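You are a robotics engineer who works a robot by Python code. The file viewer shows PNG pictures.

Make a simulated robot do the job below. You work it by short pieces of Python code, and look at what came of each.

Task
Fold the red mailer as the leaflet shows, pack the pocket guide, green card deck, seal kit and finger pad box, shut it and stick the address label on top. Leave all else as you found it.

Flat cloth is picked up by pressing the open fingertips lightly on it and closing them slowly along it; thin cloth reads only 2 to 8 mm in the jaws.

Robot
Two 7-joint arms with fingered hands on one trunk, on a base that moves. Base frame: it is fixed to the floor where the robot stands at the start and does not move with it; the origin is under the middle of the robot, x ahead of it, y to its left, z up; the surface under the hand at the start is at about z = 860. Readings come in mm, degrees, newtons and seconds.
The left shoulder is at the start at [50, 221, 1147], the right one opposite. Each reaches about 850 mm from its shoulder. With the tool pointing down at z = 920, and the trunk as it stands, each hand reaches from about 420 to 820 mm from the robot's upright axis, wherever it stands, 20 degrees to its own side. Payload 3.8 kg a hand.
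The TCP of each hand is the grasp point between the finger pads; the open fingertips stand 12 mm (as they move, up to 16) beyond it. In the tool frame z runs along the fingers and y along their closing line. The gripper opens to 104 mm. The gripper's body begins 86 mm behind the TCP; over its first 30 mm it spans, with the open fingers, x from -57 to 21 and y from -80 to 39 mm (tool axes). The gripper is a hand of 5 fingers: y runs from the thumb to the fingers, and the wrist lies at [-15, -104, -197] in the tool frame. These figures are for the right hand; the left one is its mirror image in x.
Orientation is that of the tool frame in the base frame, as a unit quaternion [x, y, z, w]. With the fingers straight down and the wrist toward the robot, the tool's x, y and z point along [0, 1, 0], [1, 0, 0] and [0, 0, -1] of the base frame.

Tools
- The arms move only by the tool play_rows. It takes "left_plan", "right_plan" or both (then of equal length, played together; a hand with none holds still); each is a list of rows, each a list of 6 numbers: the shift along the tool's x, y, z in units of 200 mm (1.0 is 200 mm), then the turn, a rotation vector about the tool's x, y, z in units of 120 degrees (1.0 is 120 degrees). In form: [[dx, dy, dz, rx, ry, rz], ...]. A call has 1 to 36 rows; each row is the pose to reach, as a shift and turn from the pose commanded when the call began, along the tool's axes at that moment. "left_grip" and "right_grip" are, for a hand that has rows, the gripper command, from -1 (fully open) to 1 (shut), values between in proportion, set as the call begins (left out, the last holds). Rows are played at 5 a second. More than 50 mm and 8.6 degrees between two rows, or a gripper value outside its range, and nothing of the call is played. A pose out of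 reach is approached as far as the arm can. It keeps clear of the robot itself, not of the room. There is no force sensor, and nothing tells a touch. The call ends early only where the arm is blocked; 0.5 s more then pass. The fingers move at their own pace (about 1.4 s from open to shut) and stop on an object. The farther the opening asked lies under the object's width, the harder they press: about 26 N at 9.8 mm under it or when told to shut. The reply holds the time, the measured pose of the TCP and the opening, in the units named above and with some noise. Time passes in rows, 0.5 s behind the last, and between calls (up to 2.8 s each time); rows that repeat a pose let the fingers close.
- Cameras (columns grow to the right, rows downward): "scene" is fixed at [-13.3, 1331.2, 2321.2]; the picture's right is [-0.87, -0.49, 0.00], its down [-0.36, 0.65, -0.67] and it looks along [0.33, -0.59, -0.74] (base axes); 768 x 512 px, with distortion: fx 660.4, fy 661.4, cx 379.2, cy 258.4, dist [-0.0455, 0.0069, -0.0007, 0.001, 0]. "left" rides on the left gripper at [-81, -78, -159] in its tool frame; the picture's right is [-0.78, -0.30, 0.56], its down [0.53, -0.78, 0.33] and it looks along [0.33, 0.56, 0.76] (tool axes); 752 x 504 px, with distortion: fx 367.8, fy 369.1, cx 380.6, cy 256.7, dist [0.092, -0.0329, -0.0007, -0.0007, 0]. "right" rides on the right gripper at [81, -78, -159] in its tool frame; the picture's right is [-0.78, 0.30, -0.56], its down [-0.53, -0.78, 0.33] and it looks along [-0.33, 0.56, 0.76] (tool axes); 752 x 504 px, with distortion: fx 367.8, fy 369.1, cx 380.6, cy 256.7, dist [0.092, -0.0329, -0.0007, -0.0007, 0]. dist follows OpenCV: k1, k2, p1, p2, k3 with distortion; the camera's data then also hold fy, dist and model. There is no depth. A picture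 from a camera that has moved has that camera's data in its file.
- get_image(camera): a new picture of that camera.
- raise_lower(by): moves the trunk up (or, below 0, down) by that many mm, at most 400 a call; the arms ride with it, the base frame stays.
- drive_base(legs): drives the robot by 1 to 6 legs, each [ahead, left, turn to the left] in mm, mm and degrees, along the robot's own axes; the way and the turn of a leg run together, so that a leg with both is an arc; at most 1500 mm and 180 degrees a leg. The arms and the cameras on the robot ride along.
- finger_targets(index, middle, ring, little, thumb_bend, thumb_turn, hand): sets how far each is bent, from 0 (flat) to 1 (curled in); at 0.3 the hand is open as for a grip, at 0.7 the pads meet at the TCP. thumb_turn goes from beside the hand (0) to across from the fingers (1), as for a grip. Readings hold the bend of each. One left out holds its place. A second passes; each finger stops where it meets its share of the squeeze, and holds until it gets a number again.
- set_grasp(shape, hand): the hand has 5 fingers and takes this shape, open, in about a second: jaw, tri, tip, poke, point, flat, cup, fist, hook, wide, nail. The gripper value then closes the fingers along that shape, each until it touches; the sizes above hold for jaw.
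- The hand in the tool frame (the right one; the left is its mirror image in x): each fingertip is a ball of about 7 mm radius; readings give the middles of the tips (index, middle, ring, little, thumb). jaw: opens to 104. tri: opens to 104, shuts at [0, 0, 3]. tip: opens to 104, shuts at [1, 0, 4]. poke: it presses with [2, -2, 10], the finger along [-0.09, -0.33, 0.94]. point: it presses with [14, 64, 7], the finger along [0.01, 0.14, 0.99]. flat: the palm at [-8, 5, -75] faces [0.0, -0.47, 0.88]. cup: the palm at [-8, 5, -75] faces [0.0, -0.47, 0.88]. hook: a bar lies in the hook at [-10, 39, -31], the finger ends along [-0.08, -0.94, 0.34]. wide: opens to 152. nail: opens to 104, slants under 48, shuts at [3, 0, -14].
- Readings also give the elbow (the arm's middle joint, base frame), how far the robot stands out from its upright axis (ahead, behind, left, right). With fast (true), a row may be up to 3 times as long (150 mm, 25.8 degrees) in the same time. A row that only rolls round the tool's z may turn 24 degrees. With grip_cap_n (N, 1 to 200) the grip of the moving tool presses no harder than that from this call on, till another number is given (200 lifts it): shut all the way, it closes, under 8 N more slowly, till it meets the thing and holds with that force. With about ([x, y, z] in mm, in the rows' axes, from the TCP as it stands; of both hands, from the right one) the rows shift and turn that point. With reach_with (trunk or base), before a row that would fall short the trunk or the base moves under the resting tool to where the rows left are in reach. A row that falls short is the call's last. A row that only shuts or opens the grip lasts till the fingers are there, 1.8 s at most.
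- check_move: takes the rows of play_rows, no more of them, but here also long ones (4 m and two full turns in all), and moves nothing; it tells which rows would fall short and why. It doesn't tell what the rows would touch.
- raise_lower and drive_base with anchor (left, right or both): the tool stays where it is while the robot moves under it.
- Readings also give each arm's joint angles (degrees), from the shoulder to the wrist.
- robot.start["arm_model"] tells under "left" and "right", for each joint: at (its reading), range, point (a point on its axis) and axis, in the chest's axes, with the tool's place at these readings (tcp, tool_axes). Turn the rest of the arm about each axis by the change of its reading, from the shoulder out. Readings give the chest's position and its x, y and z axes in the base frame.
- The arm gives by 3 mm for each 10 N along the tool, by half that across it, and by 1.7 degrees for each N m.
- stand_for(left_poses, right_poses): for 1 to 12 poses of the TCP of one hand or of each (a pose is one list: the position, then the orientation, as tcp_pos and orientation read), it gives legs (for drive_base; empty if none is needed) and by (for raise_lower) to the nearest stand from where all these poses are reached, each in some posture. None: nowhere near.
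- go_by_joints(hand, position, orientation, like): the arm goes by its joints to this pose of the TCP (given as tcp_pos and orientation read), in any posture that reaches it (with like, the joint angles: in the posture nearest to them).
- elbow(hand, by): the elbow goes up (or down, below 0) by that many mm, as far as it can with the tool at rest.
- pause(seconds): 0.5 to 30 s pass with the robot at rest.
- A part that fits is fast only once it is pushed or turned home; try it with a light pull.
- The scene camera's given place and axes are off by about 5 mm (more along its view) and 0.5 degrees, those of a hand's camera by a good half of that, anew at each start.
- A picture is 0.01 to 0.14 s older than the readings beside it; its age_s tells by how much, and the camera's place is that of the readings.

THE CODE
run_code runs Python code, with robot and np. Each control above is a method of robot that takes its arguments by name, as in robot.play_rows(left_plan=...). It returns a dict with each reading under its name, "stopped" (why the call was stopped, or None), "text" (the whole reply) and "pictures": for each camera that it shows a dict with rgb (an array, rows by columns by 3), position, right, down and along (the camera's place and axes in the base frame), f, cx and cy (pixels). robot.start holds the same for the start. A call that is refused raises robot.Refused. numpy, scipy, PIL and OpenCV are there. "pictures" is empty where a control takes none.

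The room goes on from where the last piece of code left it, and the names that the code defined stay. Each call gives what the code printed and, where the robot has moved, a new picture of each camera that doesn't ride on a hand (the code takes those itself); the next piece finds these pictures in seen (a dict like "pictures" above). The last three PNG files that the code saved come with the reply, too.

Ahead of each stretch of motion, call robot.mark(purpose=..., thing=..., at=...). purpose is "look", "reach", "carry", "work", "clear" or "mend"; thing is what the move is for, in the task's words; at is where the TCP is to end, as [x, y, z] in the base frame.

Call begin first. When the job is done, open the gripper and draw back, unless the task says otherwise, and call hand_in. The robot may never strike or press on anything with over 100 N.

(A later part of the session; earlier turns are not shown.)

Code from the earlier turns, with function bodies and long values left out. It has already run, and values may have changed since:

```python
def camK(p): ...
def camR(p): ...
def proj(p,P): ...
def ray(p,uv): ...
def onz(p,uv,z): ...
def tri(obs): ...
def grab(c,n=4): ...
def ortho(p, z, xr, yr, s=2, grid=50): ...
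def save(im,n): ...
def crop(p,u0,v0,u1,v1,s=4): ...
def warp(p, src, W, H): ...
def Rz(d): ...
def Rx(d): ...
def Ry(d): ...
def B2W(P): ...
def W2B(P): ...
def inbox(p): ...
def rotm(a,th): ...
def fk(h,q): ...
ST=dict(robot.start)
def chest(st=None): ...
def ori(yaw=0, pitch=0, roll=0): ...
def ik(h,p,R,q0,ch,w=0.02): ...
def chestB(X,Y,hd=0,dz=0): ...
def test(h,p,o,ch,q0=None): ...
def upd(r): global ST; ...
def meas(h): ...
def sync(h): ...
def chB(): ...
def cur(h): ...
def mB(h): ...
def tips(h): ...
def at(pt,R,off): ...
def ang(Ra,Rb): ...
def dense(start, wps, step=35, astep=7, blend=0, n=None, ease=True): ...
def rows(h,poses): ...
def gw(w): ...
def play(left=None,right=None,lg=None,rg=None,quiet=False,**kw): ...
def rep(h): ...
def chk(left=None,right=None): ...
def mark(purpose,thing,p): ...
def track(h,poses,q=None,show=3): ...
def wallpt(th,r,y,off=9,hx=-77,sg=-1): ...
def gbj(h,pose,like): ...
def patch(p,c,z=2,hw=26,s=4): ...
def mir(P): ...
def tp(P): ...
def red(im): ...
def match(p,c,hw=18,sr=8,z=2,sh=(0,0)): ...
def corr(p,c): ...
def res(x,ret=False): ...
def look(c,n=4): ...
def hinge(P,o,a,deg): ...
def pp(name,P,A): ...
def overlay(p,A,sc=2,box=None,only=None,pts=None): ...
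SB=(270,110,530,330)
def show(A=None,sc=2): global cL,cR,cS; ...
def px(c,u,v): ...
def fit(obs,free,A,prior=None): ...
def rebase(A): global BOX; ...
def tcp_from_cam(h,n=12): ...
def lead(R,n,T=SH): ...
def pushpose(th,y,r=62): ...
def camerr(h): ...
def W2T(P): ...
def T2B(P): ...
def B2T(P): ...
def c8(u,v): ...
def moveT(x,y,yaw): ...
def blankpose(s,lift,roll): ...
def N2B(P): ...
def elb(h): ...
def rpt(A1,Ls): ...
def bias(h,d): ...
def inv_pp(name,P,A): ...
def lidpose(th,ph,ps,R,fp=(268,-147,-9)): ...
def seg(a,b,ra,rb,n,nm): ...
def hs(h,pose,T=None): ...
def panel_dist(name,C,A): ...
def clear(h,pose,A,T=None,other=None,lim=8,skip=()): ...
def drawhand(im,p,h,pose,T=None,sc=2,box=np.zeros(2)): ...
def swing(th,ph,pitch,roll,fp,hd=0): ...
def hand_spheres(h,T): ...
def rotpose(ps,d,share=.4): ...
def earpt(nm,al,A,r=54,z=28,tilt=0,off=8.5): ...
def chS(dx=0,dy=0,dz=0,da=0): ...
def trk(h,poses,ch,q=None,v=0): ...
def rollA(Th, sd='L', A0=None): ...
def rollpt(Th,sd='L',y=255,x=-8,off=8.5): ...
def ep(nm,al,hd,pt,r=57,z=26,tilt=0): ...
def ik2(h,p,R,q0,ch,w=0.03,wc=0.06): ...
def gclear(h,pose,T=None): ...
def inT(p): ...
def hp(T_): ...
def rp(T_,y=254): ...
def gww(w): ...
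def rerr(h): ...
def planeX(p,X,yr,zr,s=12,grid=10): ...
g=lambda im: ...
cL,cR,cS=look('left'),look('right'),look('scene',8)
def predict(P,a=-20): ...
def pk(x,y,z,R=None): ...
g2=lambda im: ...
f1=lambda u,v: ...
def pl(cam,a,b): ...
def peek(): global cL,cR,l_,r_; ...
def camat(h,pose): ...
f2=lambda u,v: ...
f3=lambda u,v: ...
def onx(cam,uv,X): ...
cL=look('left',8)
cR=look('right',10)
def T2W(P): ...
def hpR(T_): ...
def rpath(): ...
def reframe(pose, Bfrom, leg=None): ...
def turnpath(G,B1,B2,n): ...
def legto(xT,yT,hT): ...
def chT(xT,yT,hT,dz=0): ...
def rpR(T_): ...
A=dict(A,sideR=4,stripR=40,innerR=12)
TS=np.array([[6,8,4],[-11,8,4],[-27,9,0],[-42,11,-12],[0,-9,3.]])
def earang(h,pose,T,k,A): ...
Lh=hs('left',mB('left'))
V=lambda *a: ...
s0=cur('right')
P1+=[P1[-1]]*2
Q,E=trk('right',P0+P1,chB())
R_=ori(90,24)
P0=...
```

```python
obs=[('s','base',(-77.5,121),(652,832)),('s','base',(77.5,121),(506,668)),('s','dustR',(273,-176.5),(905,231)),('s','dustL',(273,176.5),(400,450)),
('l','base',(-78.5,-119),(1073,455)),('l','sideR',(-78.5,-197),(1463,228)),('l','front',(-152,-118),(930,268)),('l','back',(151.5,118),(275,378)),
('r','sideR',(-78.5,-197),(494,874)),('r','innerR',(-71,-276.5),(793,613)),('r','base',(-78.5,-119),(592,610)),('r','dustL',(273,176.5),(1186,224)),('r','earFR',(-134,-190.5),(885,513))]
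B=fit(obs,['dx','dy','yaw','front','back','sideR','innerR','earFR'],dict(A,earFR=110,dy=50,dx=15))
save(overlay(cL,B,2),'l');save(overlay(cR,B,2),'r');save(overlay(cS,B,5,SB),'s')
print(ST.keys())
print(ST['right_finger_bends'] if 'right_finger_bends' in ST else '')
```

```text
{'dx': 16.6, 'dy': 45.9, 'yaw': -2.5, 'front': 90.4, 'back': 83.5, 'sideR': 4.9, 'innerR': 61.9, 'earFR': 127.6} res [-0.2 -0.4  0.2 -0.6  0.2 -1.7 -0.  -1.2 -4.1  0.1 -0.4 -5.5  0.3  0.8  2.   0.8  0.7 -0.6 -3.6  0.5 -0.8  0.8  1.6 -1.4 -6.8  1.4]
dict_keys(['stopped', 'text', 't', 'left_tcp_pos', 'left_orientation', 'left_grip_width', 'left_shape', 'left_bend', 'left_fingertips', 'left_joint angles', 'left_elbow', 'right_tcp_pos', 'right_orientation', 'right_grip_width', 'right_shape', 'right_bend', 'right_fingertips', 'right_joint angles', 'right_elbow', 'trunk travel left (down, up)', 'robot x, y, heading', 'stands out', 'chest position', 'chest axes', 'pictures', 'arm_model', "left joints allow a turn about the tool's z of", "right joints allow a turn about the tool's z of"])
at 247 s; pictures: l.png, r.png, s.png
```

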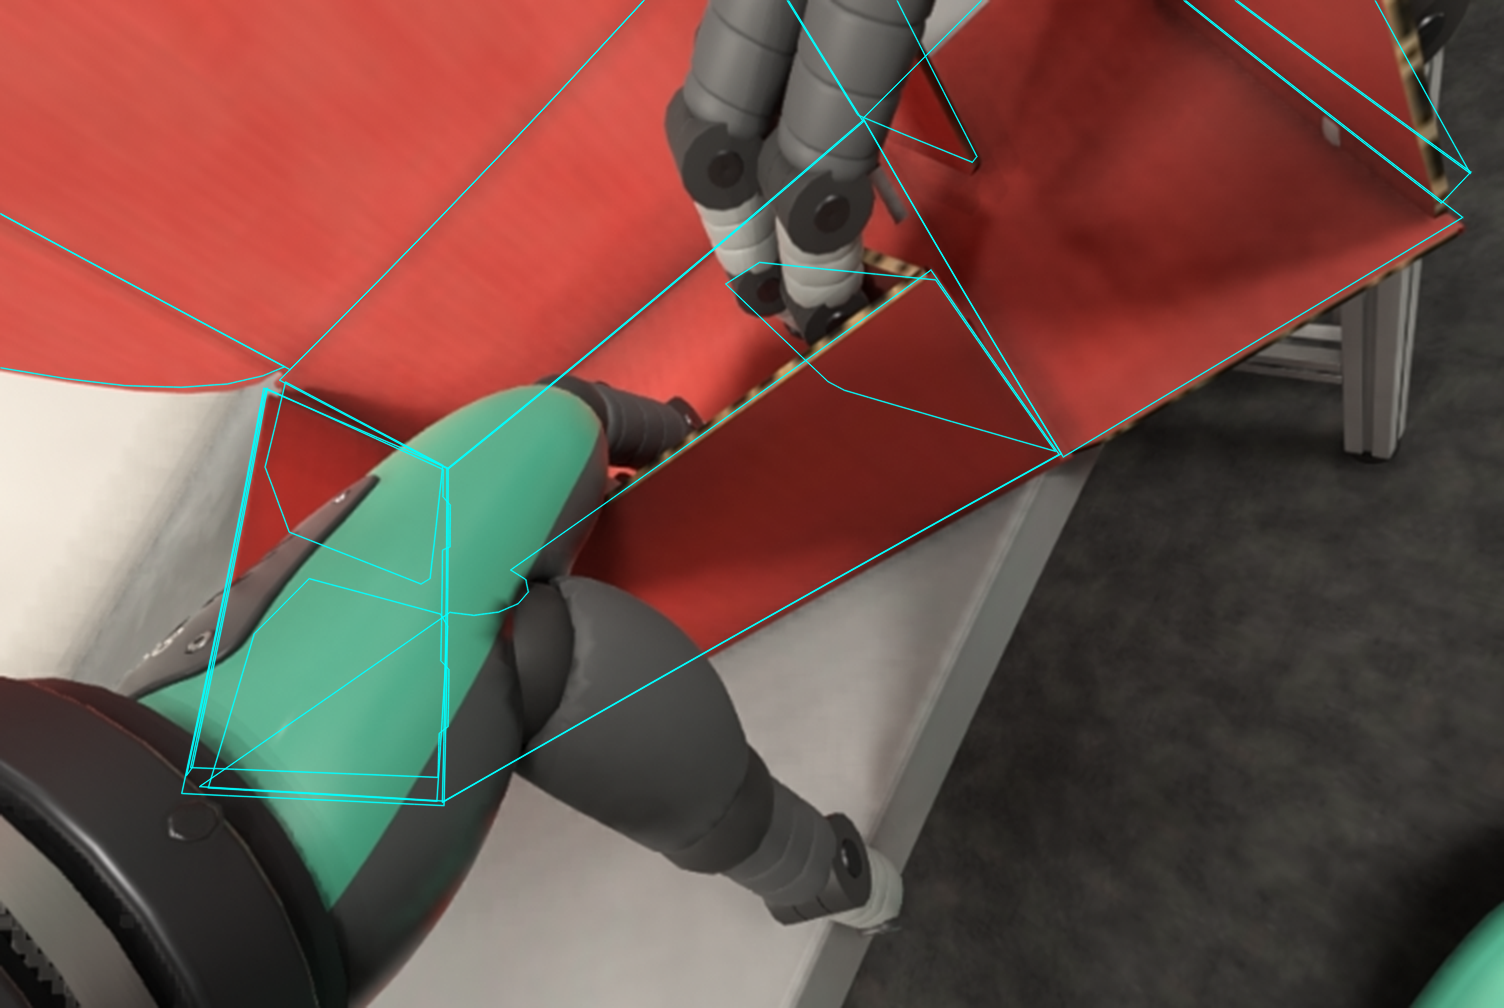

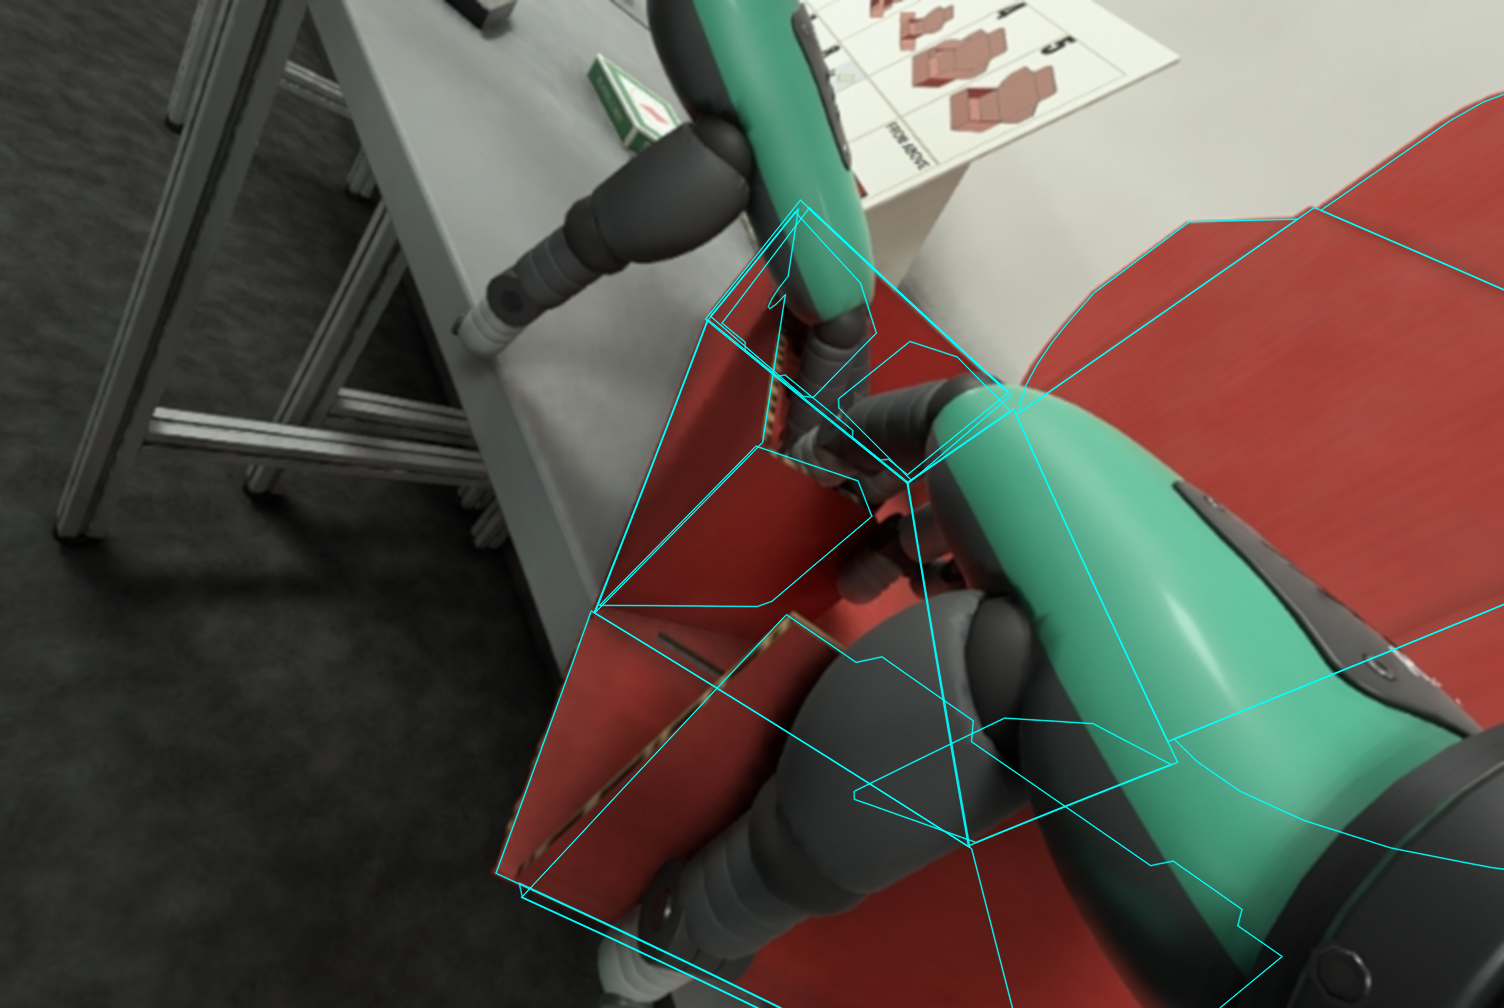

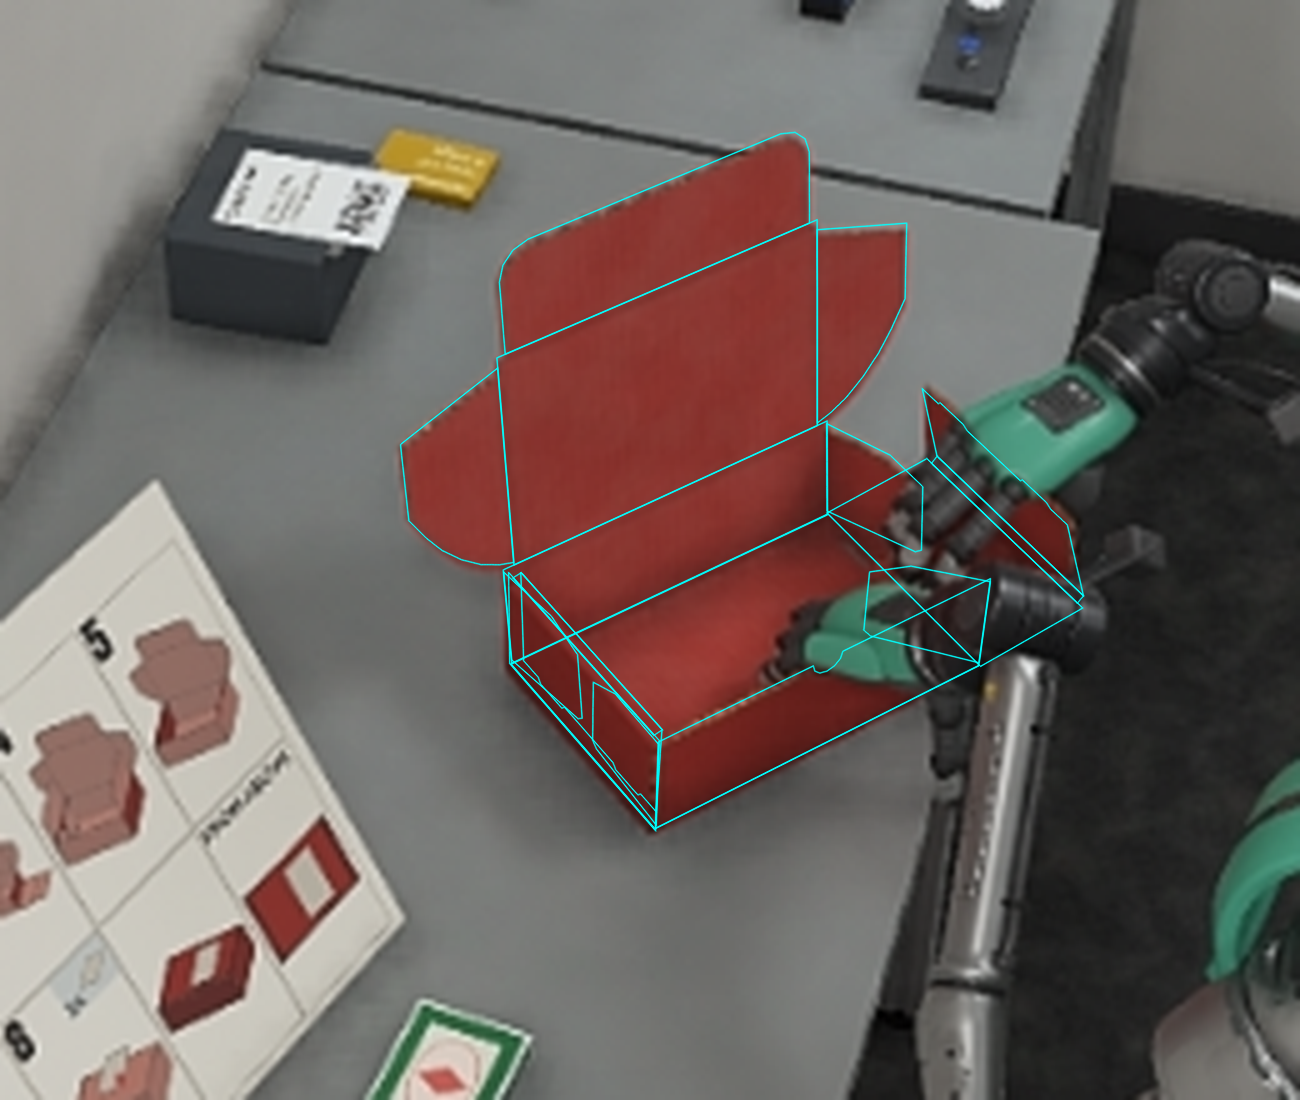

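```python
A=rebase(dict(B,earFR=112)); rep('left');rep('right'); print(cur('right')[0],cur('left')[0]); print(inT(B2W([0,0,0])) if False else B2T(np.zeros(3)))
s0=cur('right'); m0=mB('right')[0]
P=dense(s0,[(m0+V(0,-4,16),s0[1]),(m0+V(2,-22,70),ori(91,20)),(V(-45,-172,135),ori(90,16))],step=22,blend=0.5)
mark('mend','right hand caught on the inner panel of the mailer',P[-1][0])
play(right=P,rg=gww(100)); rep('left')
show(dict(A,innerR=15,earFR=80))
```

```text
BOX {'o': array([554.  ,  92.59, 860.  ]), 'a': np.float64(-27.319723435304404)}
left t 246.5 tcp [-90.6 -33.3  10.6] err [2.1 2.9 7.6] aerr 2.2 w 95.0 q [ 39.  20. -56. 126.  16. -92.  40.]
   tips [[-31.7, -36.1, 9.7], [-27.3, -19.5, 10.8], [-32.0, -2.7, 12.6], [-37.2, 12.0, 32.2], [-149.3, -36.8, 7.2]]
right t 246.5 tcp [ -46.5 -136.9   36.3] err [-0.7 -3.8  9.3] aerr 0.7 w 91.4 q [ -7.  44.   8. 132.  84. -61. -40.]
   tips [[-54.9, -93.9, 51.8], [-38.4, -89.0, 53.3], [-19.8, -100.0, 51.8], [-5.9, -99.9, 66.6], [-44.9, -200.7, 11.4]]
[ -45.76 -133.03   27.  ] [-92.77 -36.24   3.  ]
[-0.07 48.02  0.  ]
right t 248.9 tcp [ -43.5 -171.7  137.4] err [1.5 0.3 2.4] aerr 0.5 w 98.1 q [  3.  55.  19. 138.  93. -73. -21.]
   tips [[-49.2, -118.0, 148.6], [-33.1, -116.1, 149.8], [-16.0, -117.2, 151.5], [-0.6, -122.9, 170.4], [-43.2, -228.0, 119.2]]
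left t 248.9 tcp [-90.2 -34.9  11.9] err [2.5 1.3 8.9] aerr 2.4 w 94.3 q [ 40.  20. -56. 126.  16. -92.  39.]
   tips [[-31.3, -38.3, 11.3], [-34.1, -21.4, 10.4], [-31.3, -5.0, 14.2], [-36.5, 9.8, 33.7], [-149.0, -37.8, 8.3]]
at 249 s; pictures: scene, l.png, r.png, s.png
```

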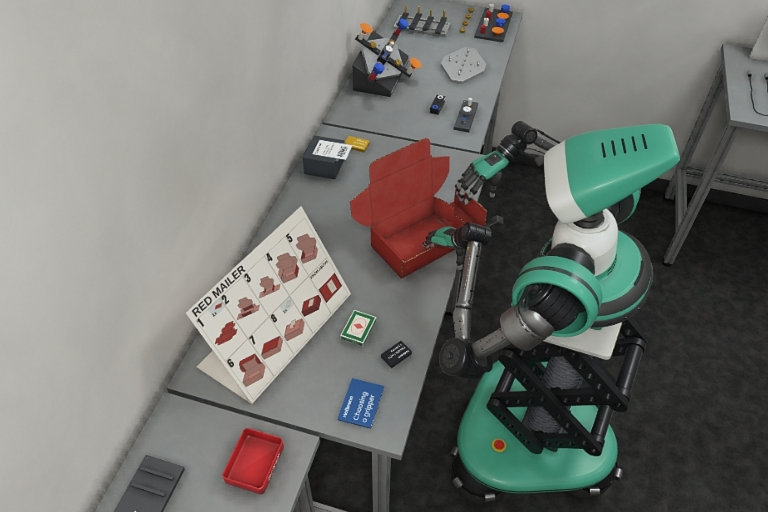

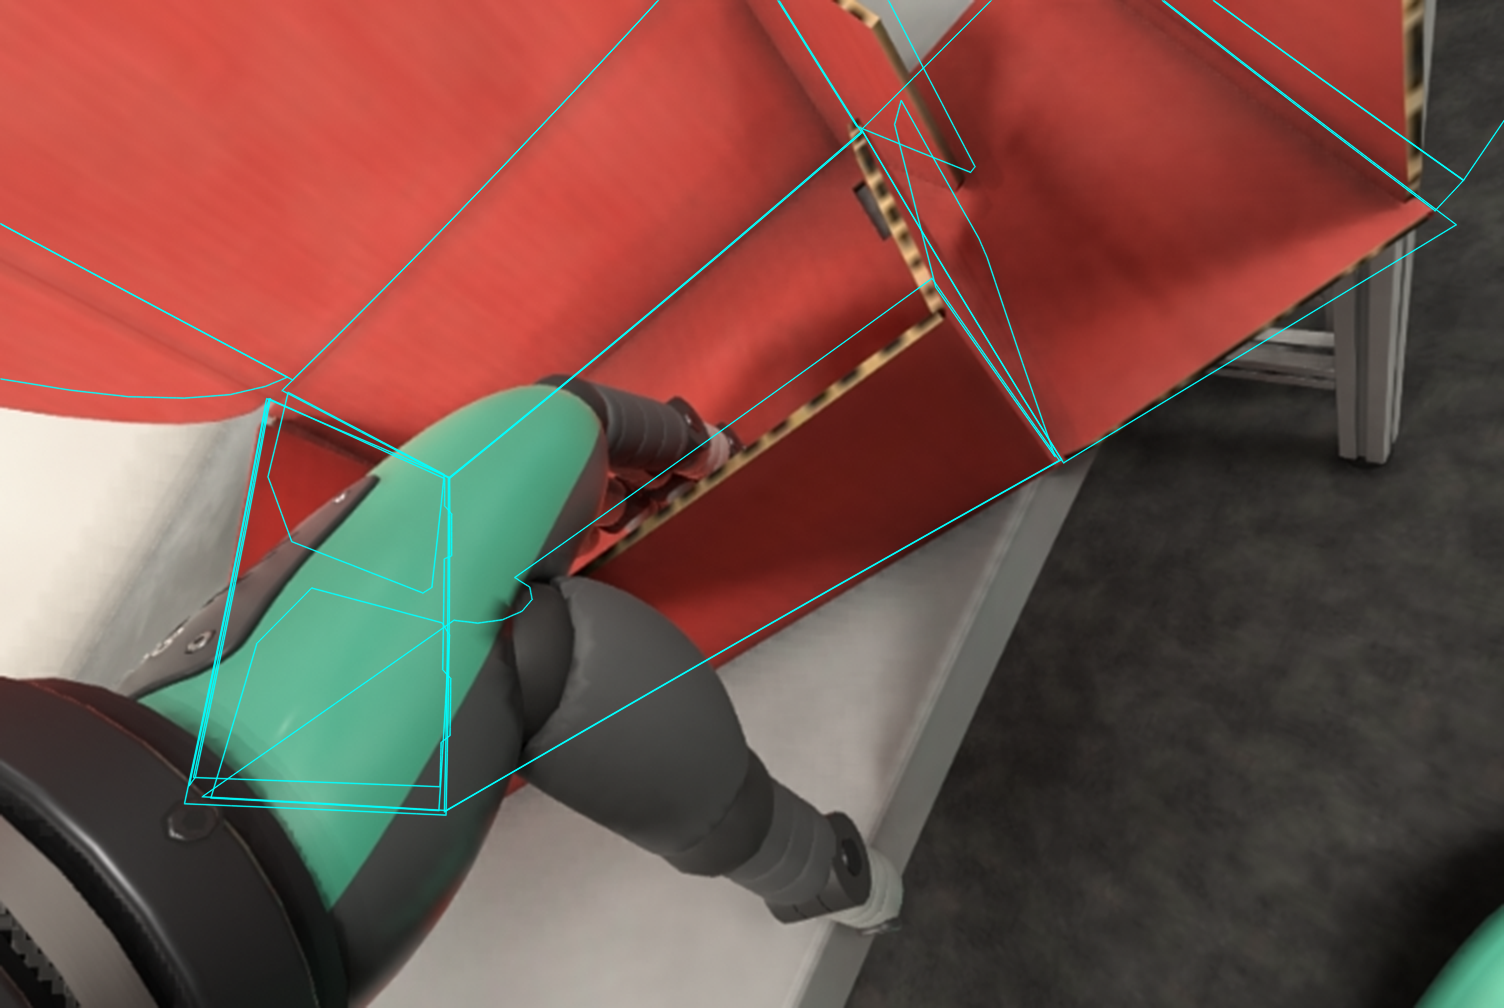

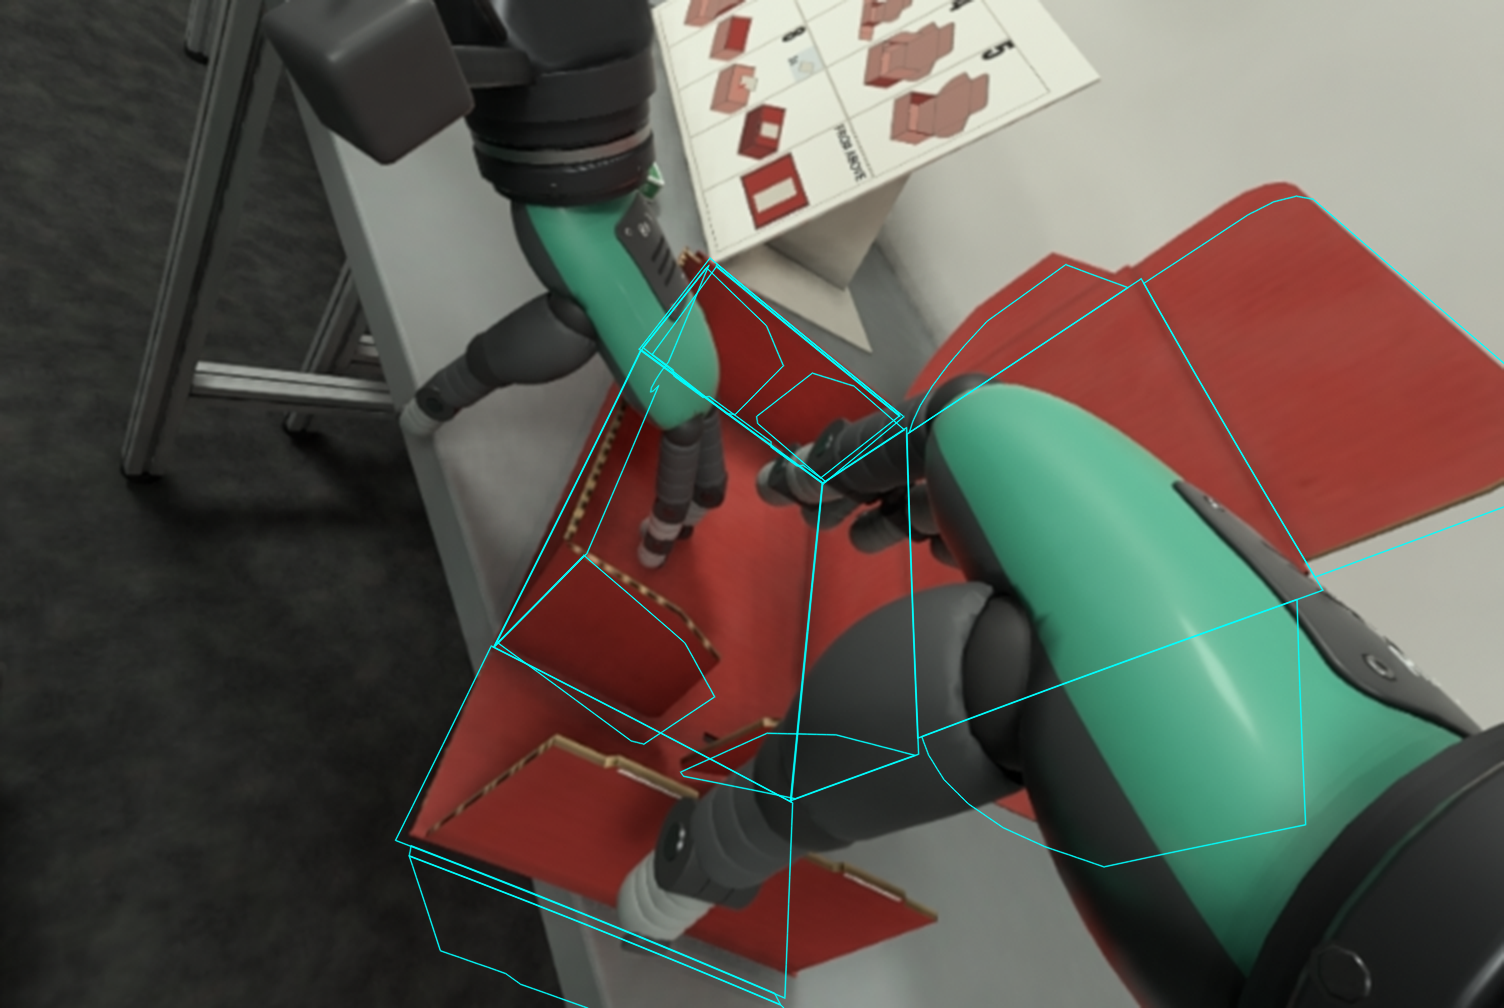

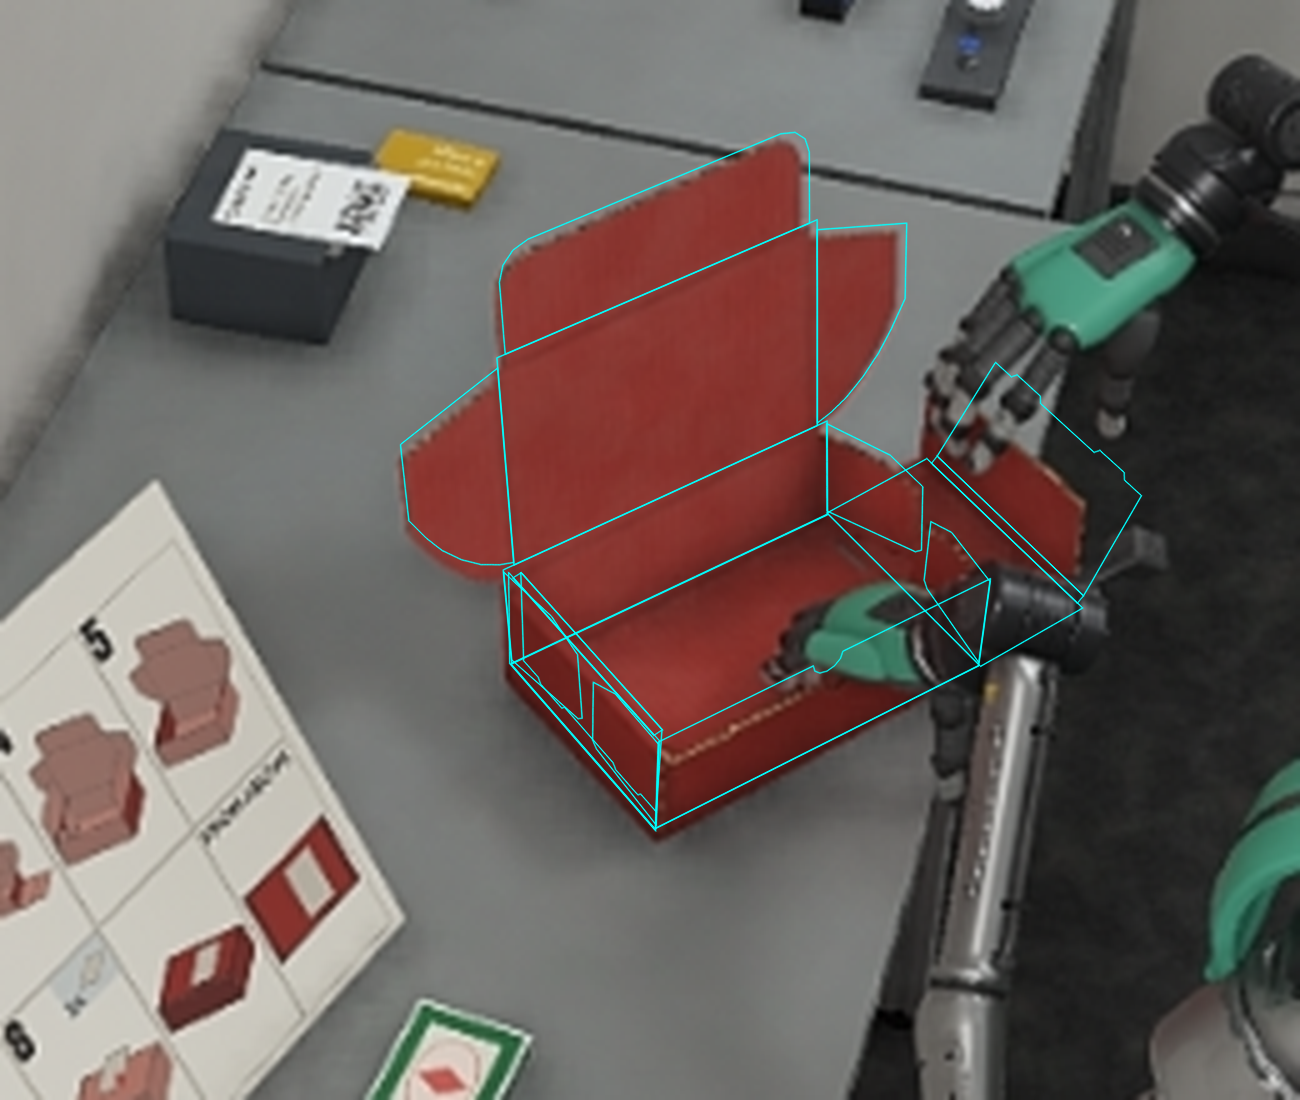

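```python
obs=[('s','base',(-77.5,121),(657,842)),('s','dustR',(273,-176.5),(897,233)),('s','dustL',(273,176.5),(400,460)),
('l','base',(-78.5,-119),(1056,462)),('l','sideR',(-78.5,-197),(1435,207)),('l','front',(-152,-118),(943,317)),('l','back',(151.5,118),(272,412)),('l','earBR',(84,-190.5),(962,183)),('l','earBR',(134,-190.5),(876,24)),
('r','sideR',(-78.5,-197),(409,836)),('r','sideR',(78.5,-197),(793,975)),('r','innerR',(-71,-276.5),(556,739)),('r','innerR',(71,-276.5),(936,915)),('r','front',(-152,-118),(568,541)),('r','dustL',(273,176.5),(1052,254)),('r','earFR',(-134,-190.5),(717,660)),('r','earBR',(134,-190.5),(765,722)),('r','earBR',(84,-190.5),(685,762))]
B=fit(obs,['dx','dy','yaw','front','back','lid','sideR','stripR','innerR','earFR','earBR'],dict(A,earFR=93,innerR=50,front=84))
save(overlay(cL,B,2),'l');save(overlay(cR,B,2),'r');save(overlay(cS,B,5,SB),'s')
```

```text
{'dx': -3.0, 'dy': 3.6, 'yaw': 1.7, 'front': 83.7, 'back': 84.9, 'lid': -1.4, 'sideR': 7.5, 'stripR': 62.7, 'innerR': 24.1, 'earFR': 84.7, 'earBR': 73.6} res [-0.3 -0.8 -0.2 -1.6 -0.3 -0.5  1.2  0.3 -0.2  1.6  0.6 -1.1 -0.9  0.4 -0.5 -1.  -0.6  0.   0.9 -1.1  2.2  1.8 -0.2 -0.3 -0.   0.2 -0.9 -1.1  1.1 -1.9  1.
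  0.3 -0.4 -0.  -1.9  0.4]
at 249 s; pictures: l.png, r.png, s.png
```

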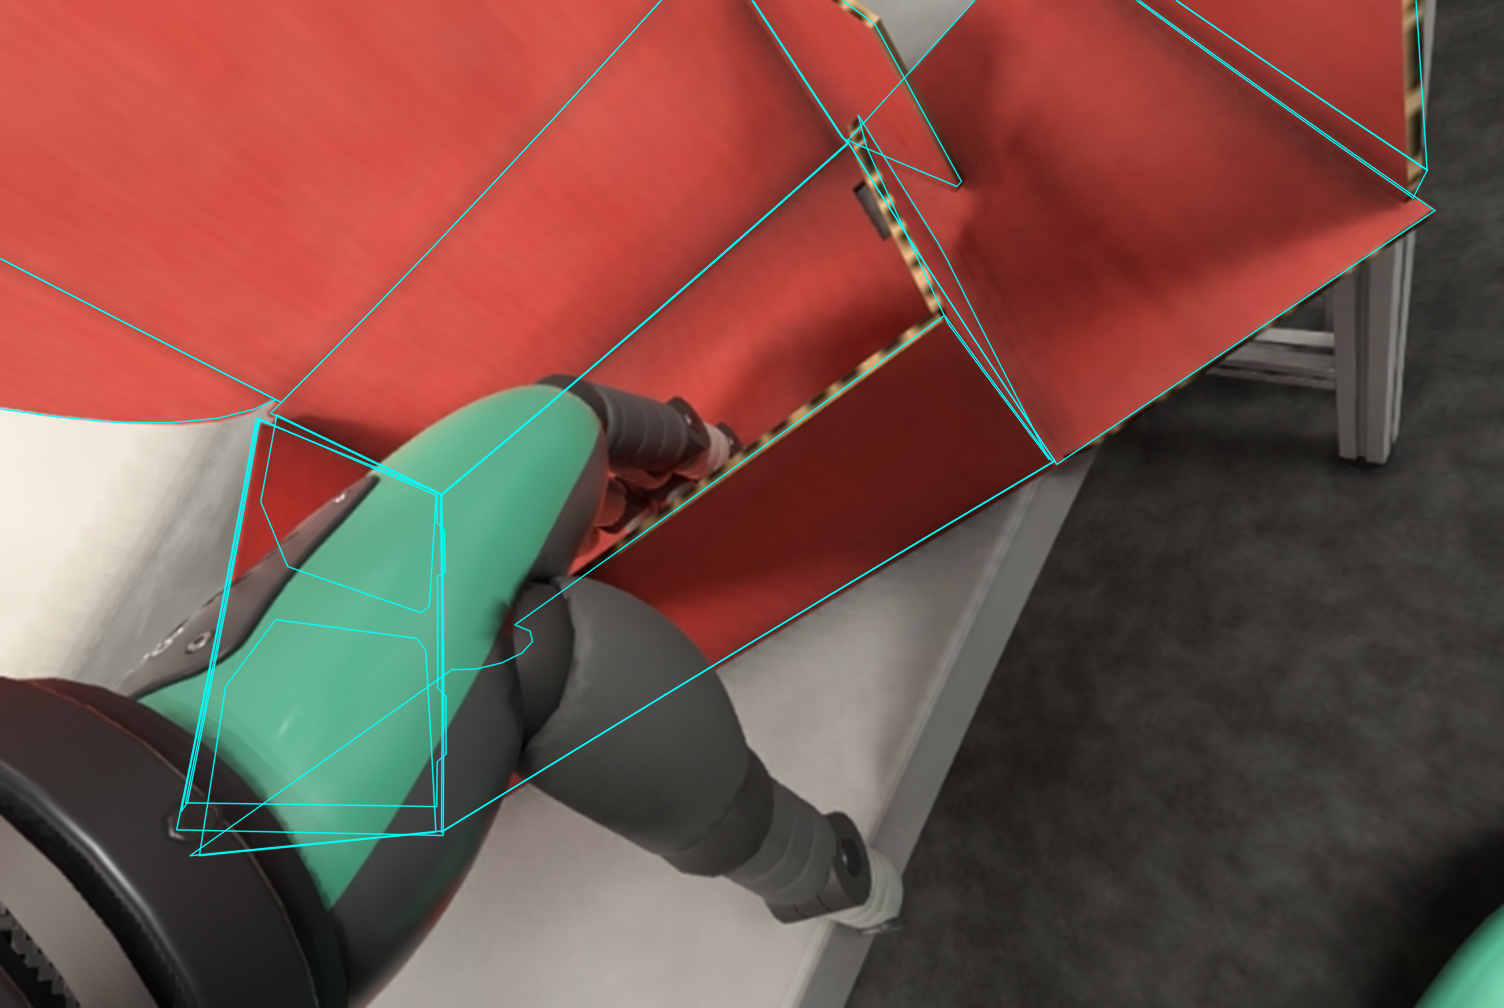

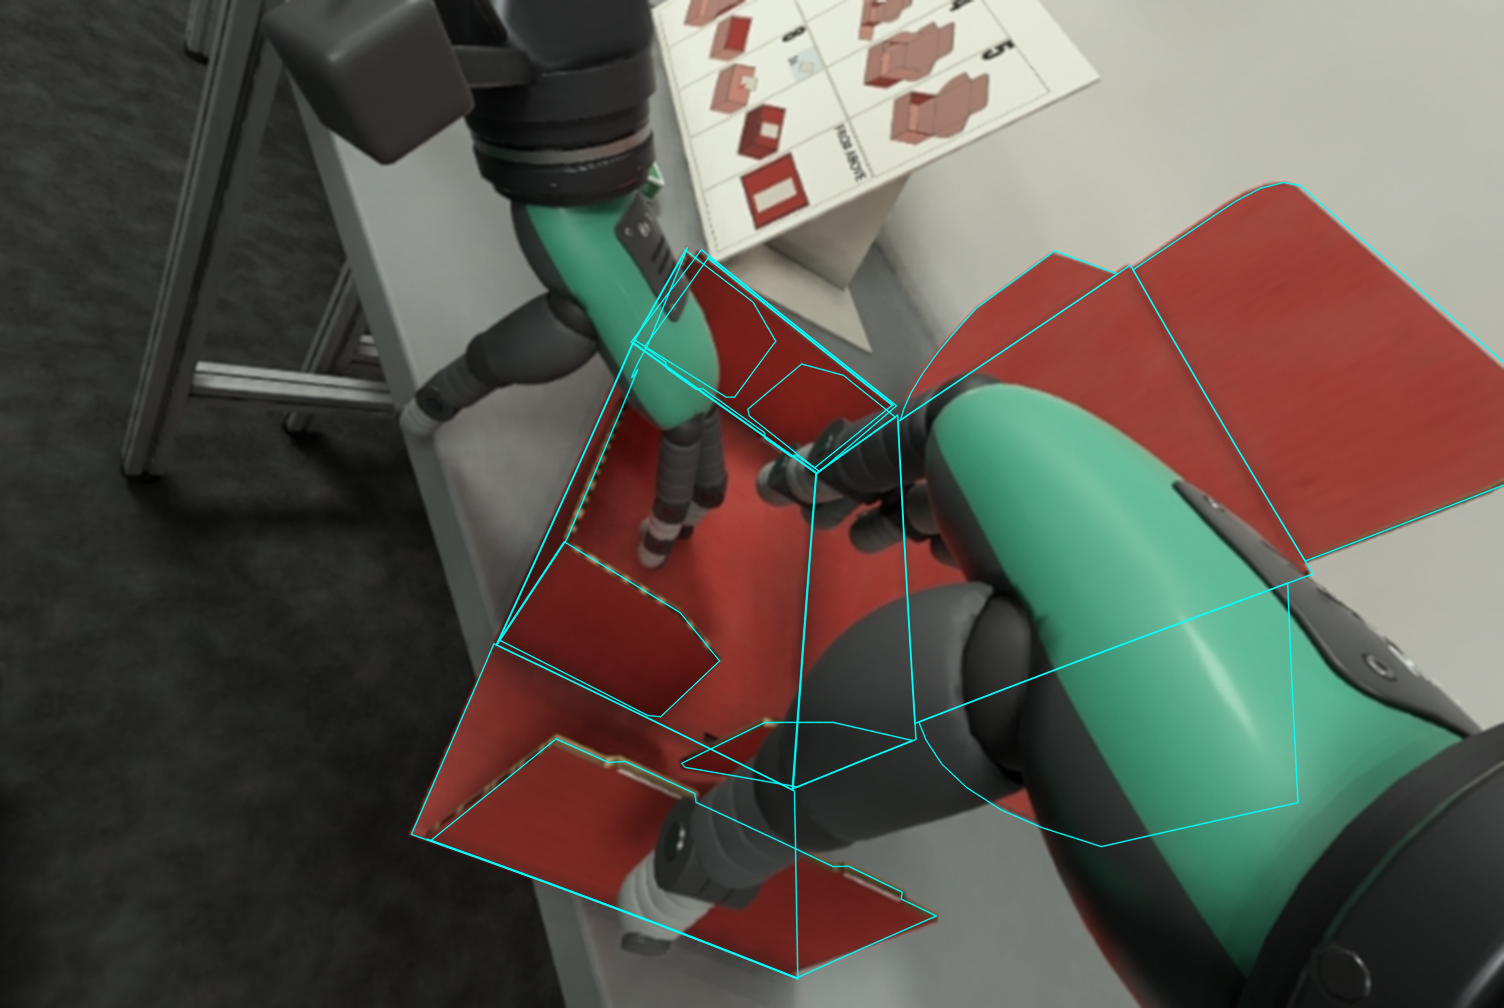

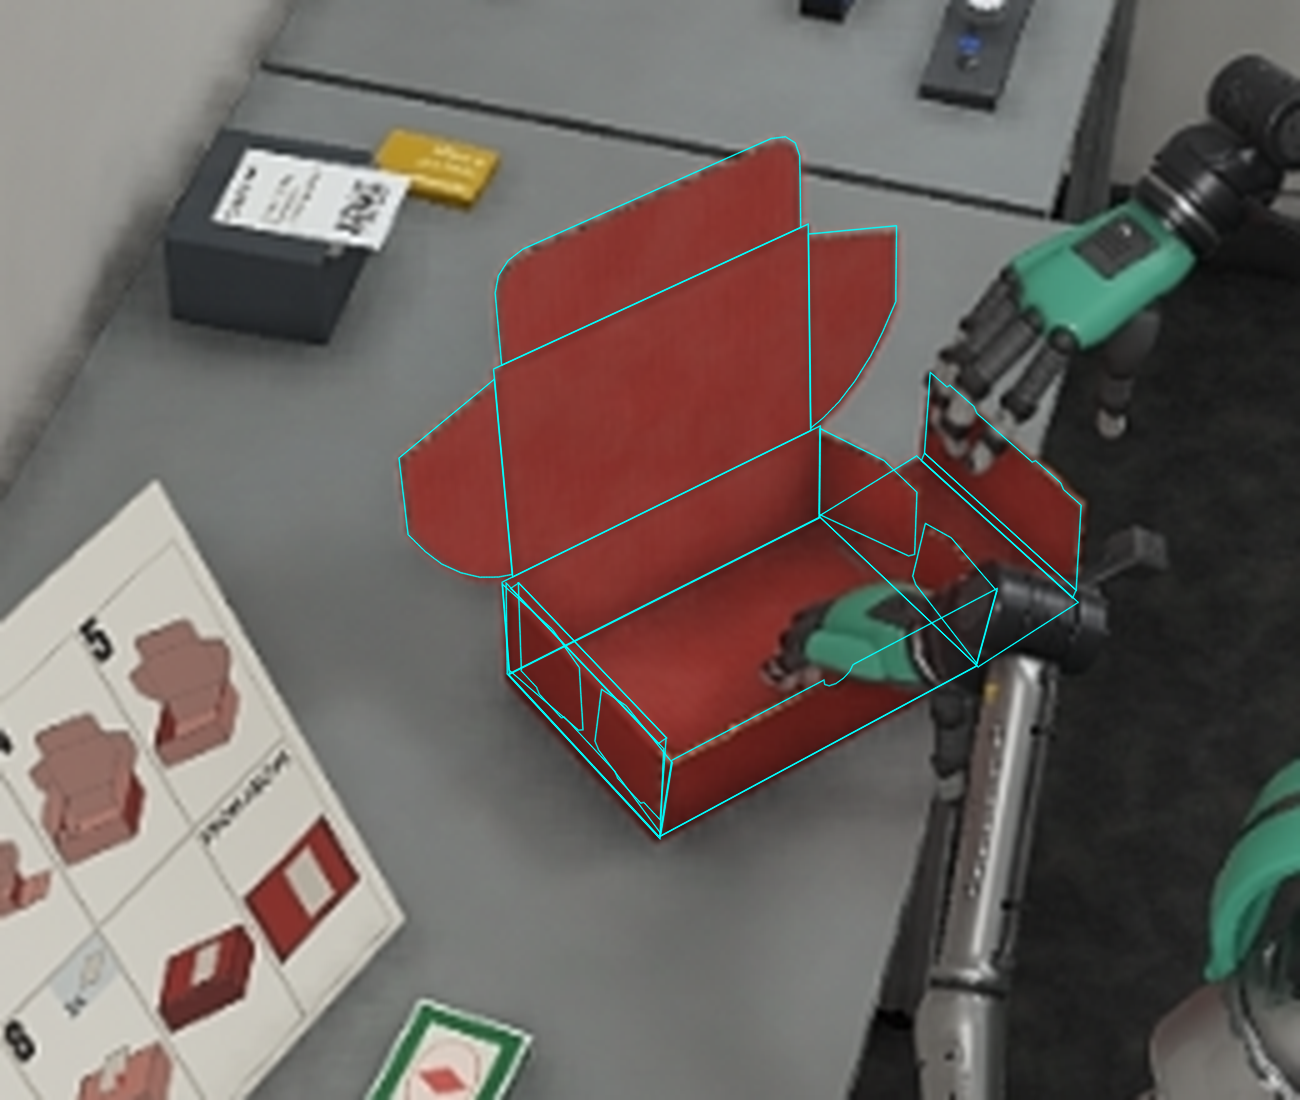

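```python
A=rebase(B)
l0=cur('left'); m=mB('left')[0]; print(l0[0],m)
PL=dense(l0,[(V(m[0]+1,m[1],20),ori(0,-1)),(V(-81,6,20),ori(0,-3)),(V(-81,8,3.5),ori(0,-3))],step=14,blend=0.5)
r0=cur('right')
PR=dense(r0,[(V(8,-165,128),ori(90,12))],n=len(PL))
print(len(PL),[clear('left',P,A,lim=3,skip=('base',)) for P in PL[::2]])
print(clear('right',PR[-1],A,None,hs('left',PL[-1]),15))
mark('mend','hold on the base of the mailer, which slid',PL[-1][0])
play(left=PL,right=PR,rg=gww(2)); print(ST['right_bend'])
```

```text
BOX {'o': array([553.03,  97.18, 860.  ]), 'a': np.float64(-25.644636064987914)}
[-90.93 -37.23   3.  ] [-88.37 -35.97  11.9 ]
7 [{'indexT>table': -2, 'middleT>table': -3, 'ringT>table': 1, 'thumbT>table': 0}, {}, {}, {'indexT>table': -10, 'middleT>table': -11, 'ringT>table': -7, 'thumbT>table': -3}]
{}
left t 251.3 tcp [-82.2   7.   14.4] err [-1.2 -1.  10.9] aerr 2.0 w 94.3 q [ 40.  23. -49. 124.  24. -92.  33.]
   tips [[-23.7, 0.8, 10.3], [-23.2, 16.6, 10.7], [-21.8, 34.1, 13.1], [-25.1, 49.1, 32.8], [-141.1, 7.0, 14.3]]
right t 251.3 tcp [   8.4 -165.5  127.8] err [ 0.4 -0.5 -0.2] aerr 0.3 w 83.2 q [ 20.  60.   2. 126.  94. -73. -25.]
   tips [[2.3, -110.1, 136.8], [20.0, -134.8, 130.3], [35.2, -132.4, 135.2], [52.0, -113.0, 158.5], [8.1, -218.8, 113.3]]
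[0.32, 0.52, 0.49, 0.29, 0.33, 0.98]
at 251 s; pictures: scene
```

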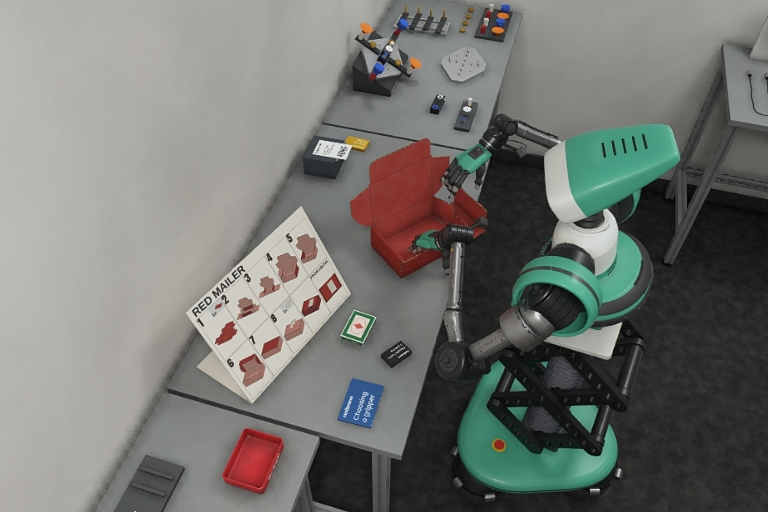

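```python
show(A); print(ST['text'][:1500]); print(ST['right_shape'])
```

```text
t: 0.0
left_tcp_pos: [431.1, 445.8, 1116.3]
left_orientation: [0.707, 0.707, 0.0, 0.0]
left_grip_width: 103.6
left_shape: jaw
left_bend: [0.3, 0.3, 0.3, 0.3, 0.3, 0.97]
left_fingertips: [[-6.1, 57.8, 2.7], [11.5, 59.3, 3.9], [27.0, 59.9, -0.5], [43.0, 56.9, -18.8], [0.0, -59.2, 2.4]]
left_joint angles: [26.6, 70.8, 25.0, 110.7, 74.7, -101.3, 12.0]
left_elbow: [105.9, 500.9, 1074.9]
right_tcp_pos: [508.7, -1.3, 1148.4]
right_orientation: [0.707, 0.707, 0.0, 0.0]
right_grip_width: 103.6
right_shape: jaw
right_bend: [0.3, 0.3, 0.3, 0.3, 0.3, 0.97]
right_fingertips: [[6.9, 58.5, 2.7], [-10.5, 58.9, 3.7], [-27.9, 59.0, 0.4], [-42.9, 57.1, -19.4], [0.2, -58.9, 1.9]]
right_joint angles: [103.2, 19.7, -62.3, 97.4, -118.9, 107.4, -114.2]
right_elbow: [330.9, -293.5, 1187.0]
trunk travel left (down, up): [-225.0, 231.0]
robot x, y, heading: [0.8, -0.7, -0.1]
stands out: [585.0, 316.0, 568.0, 366.0]
chest position: [10.3, 0.1, 1152.7]
chest axes: [[0.99, 0.0, -0.1411], [0.0, 1.0, -0.0001], [0.1411, 0.0001, 0.99]]
wide
at 254 s; pictures: l.png, r.png, s.png
```

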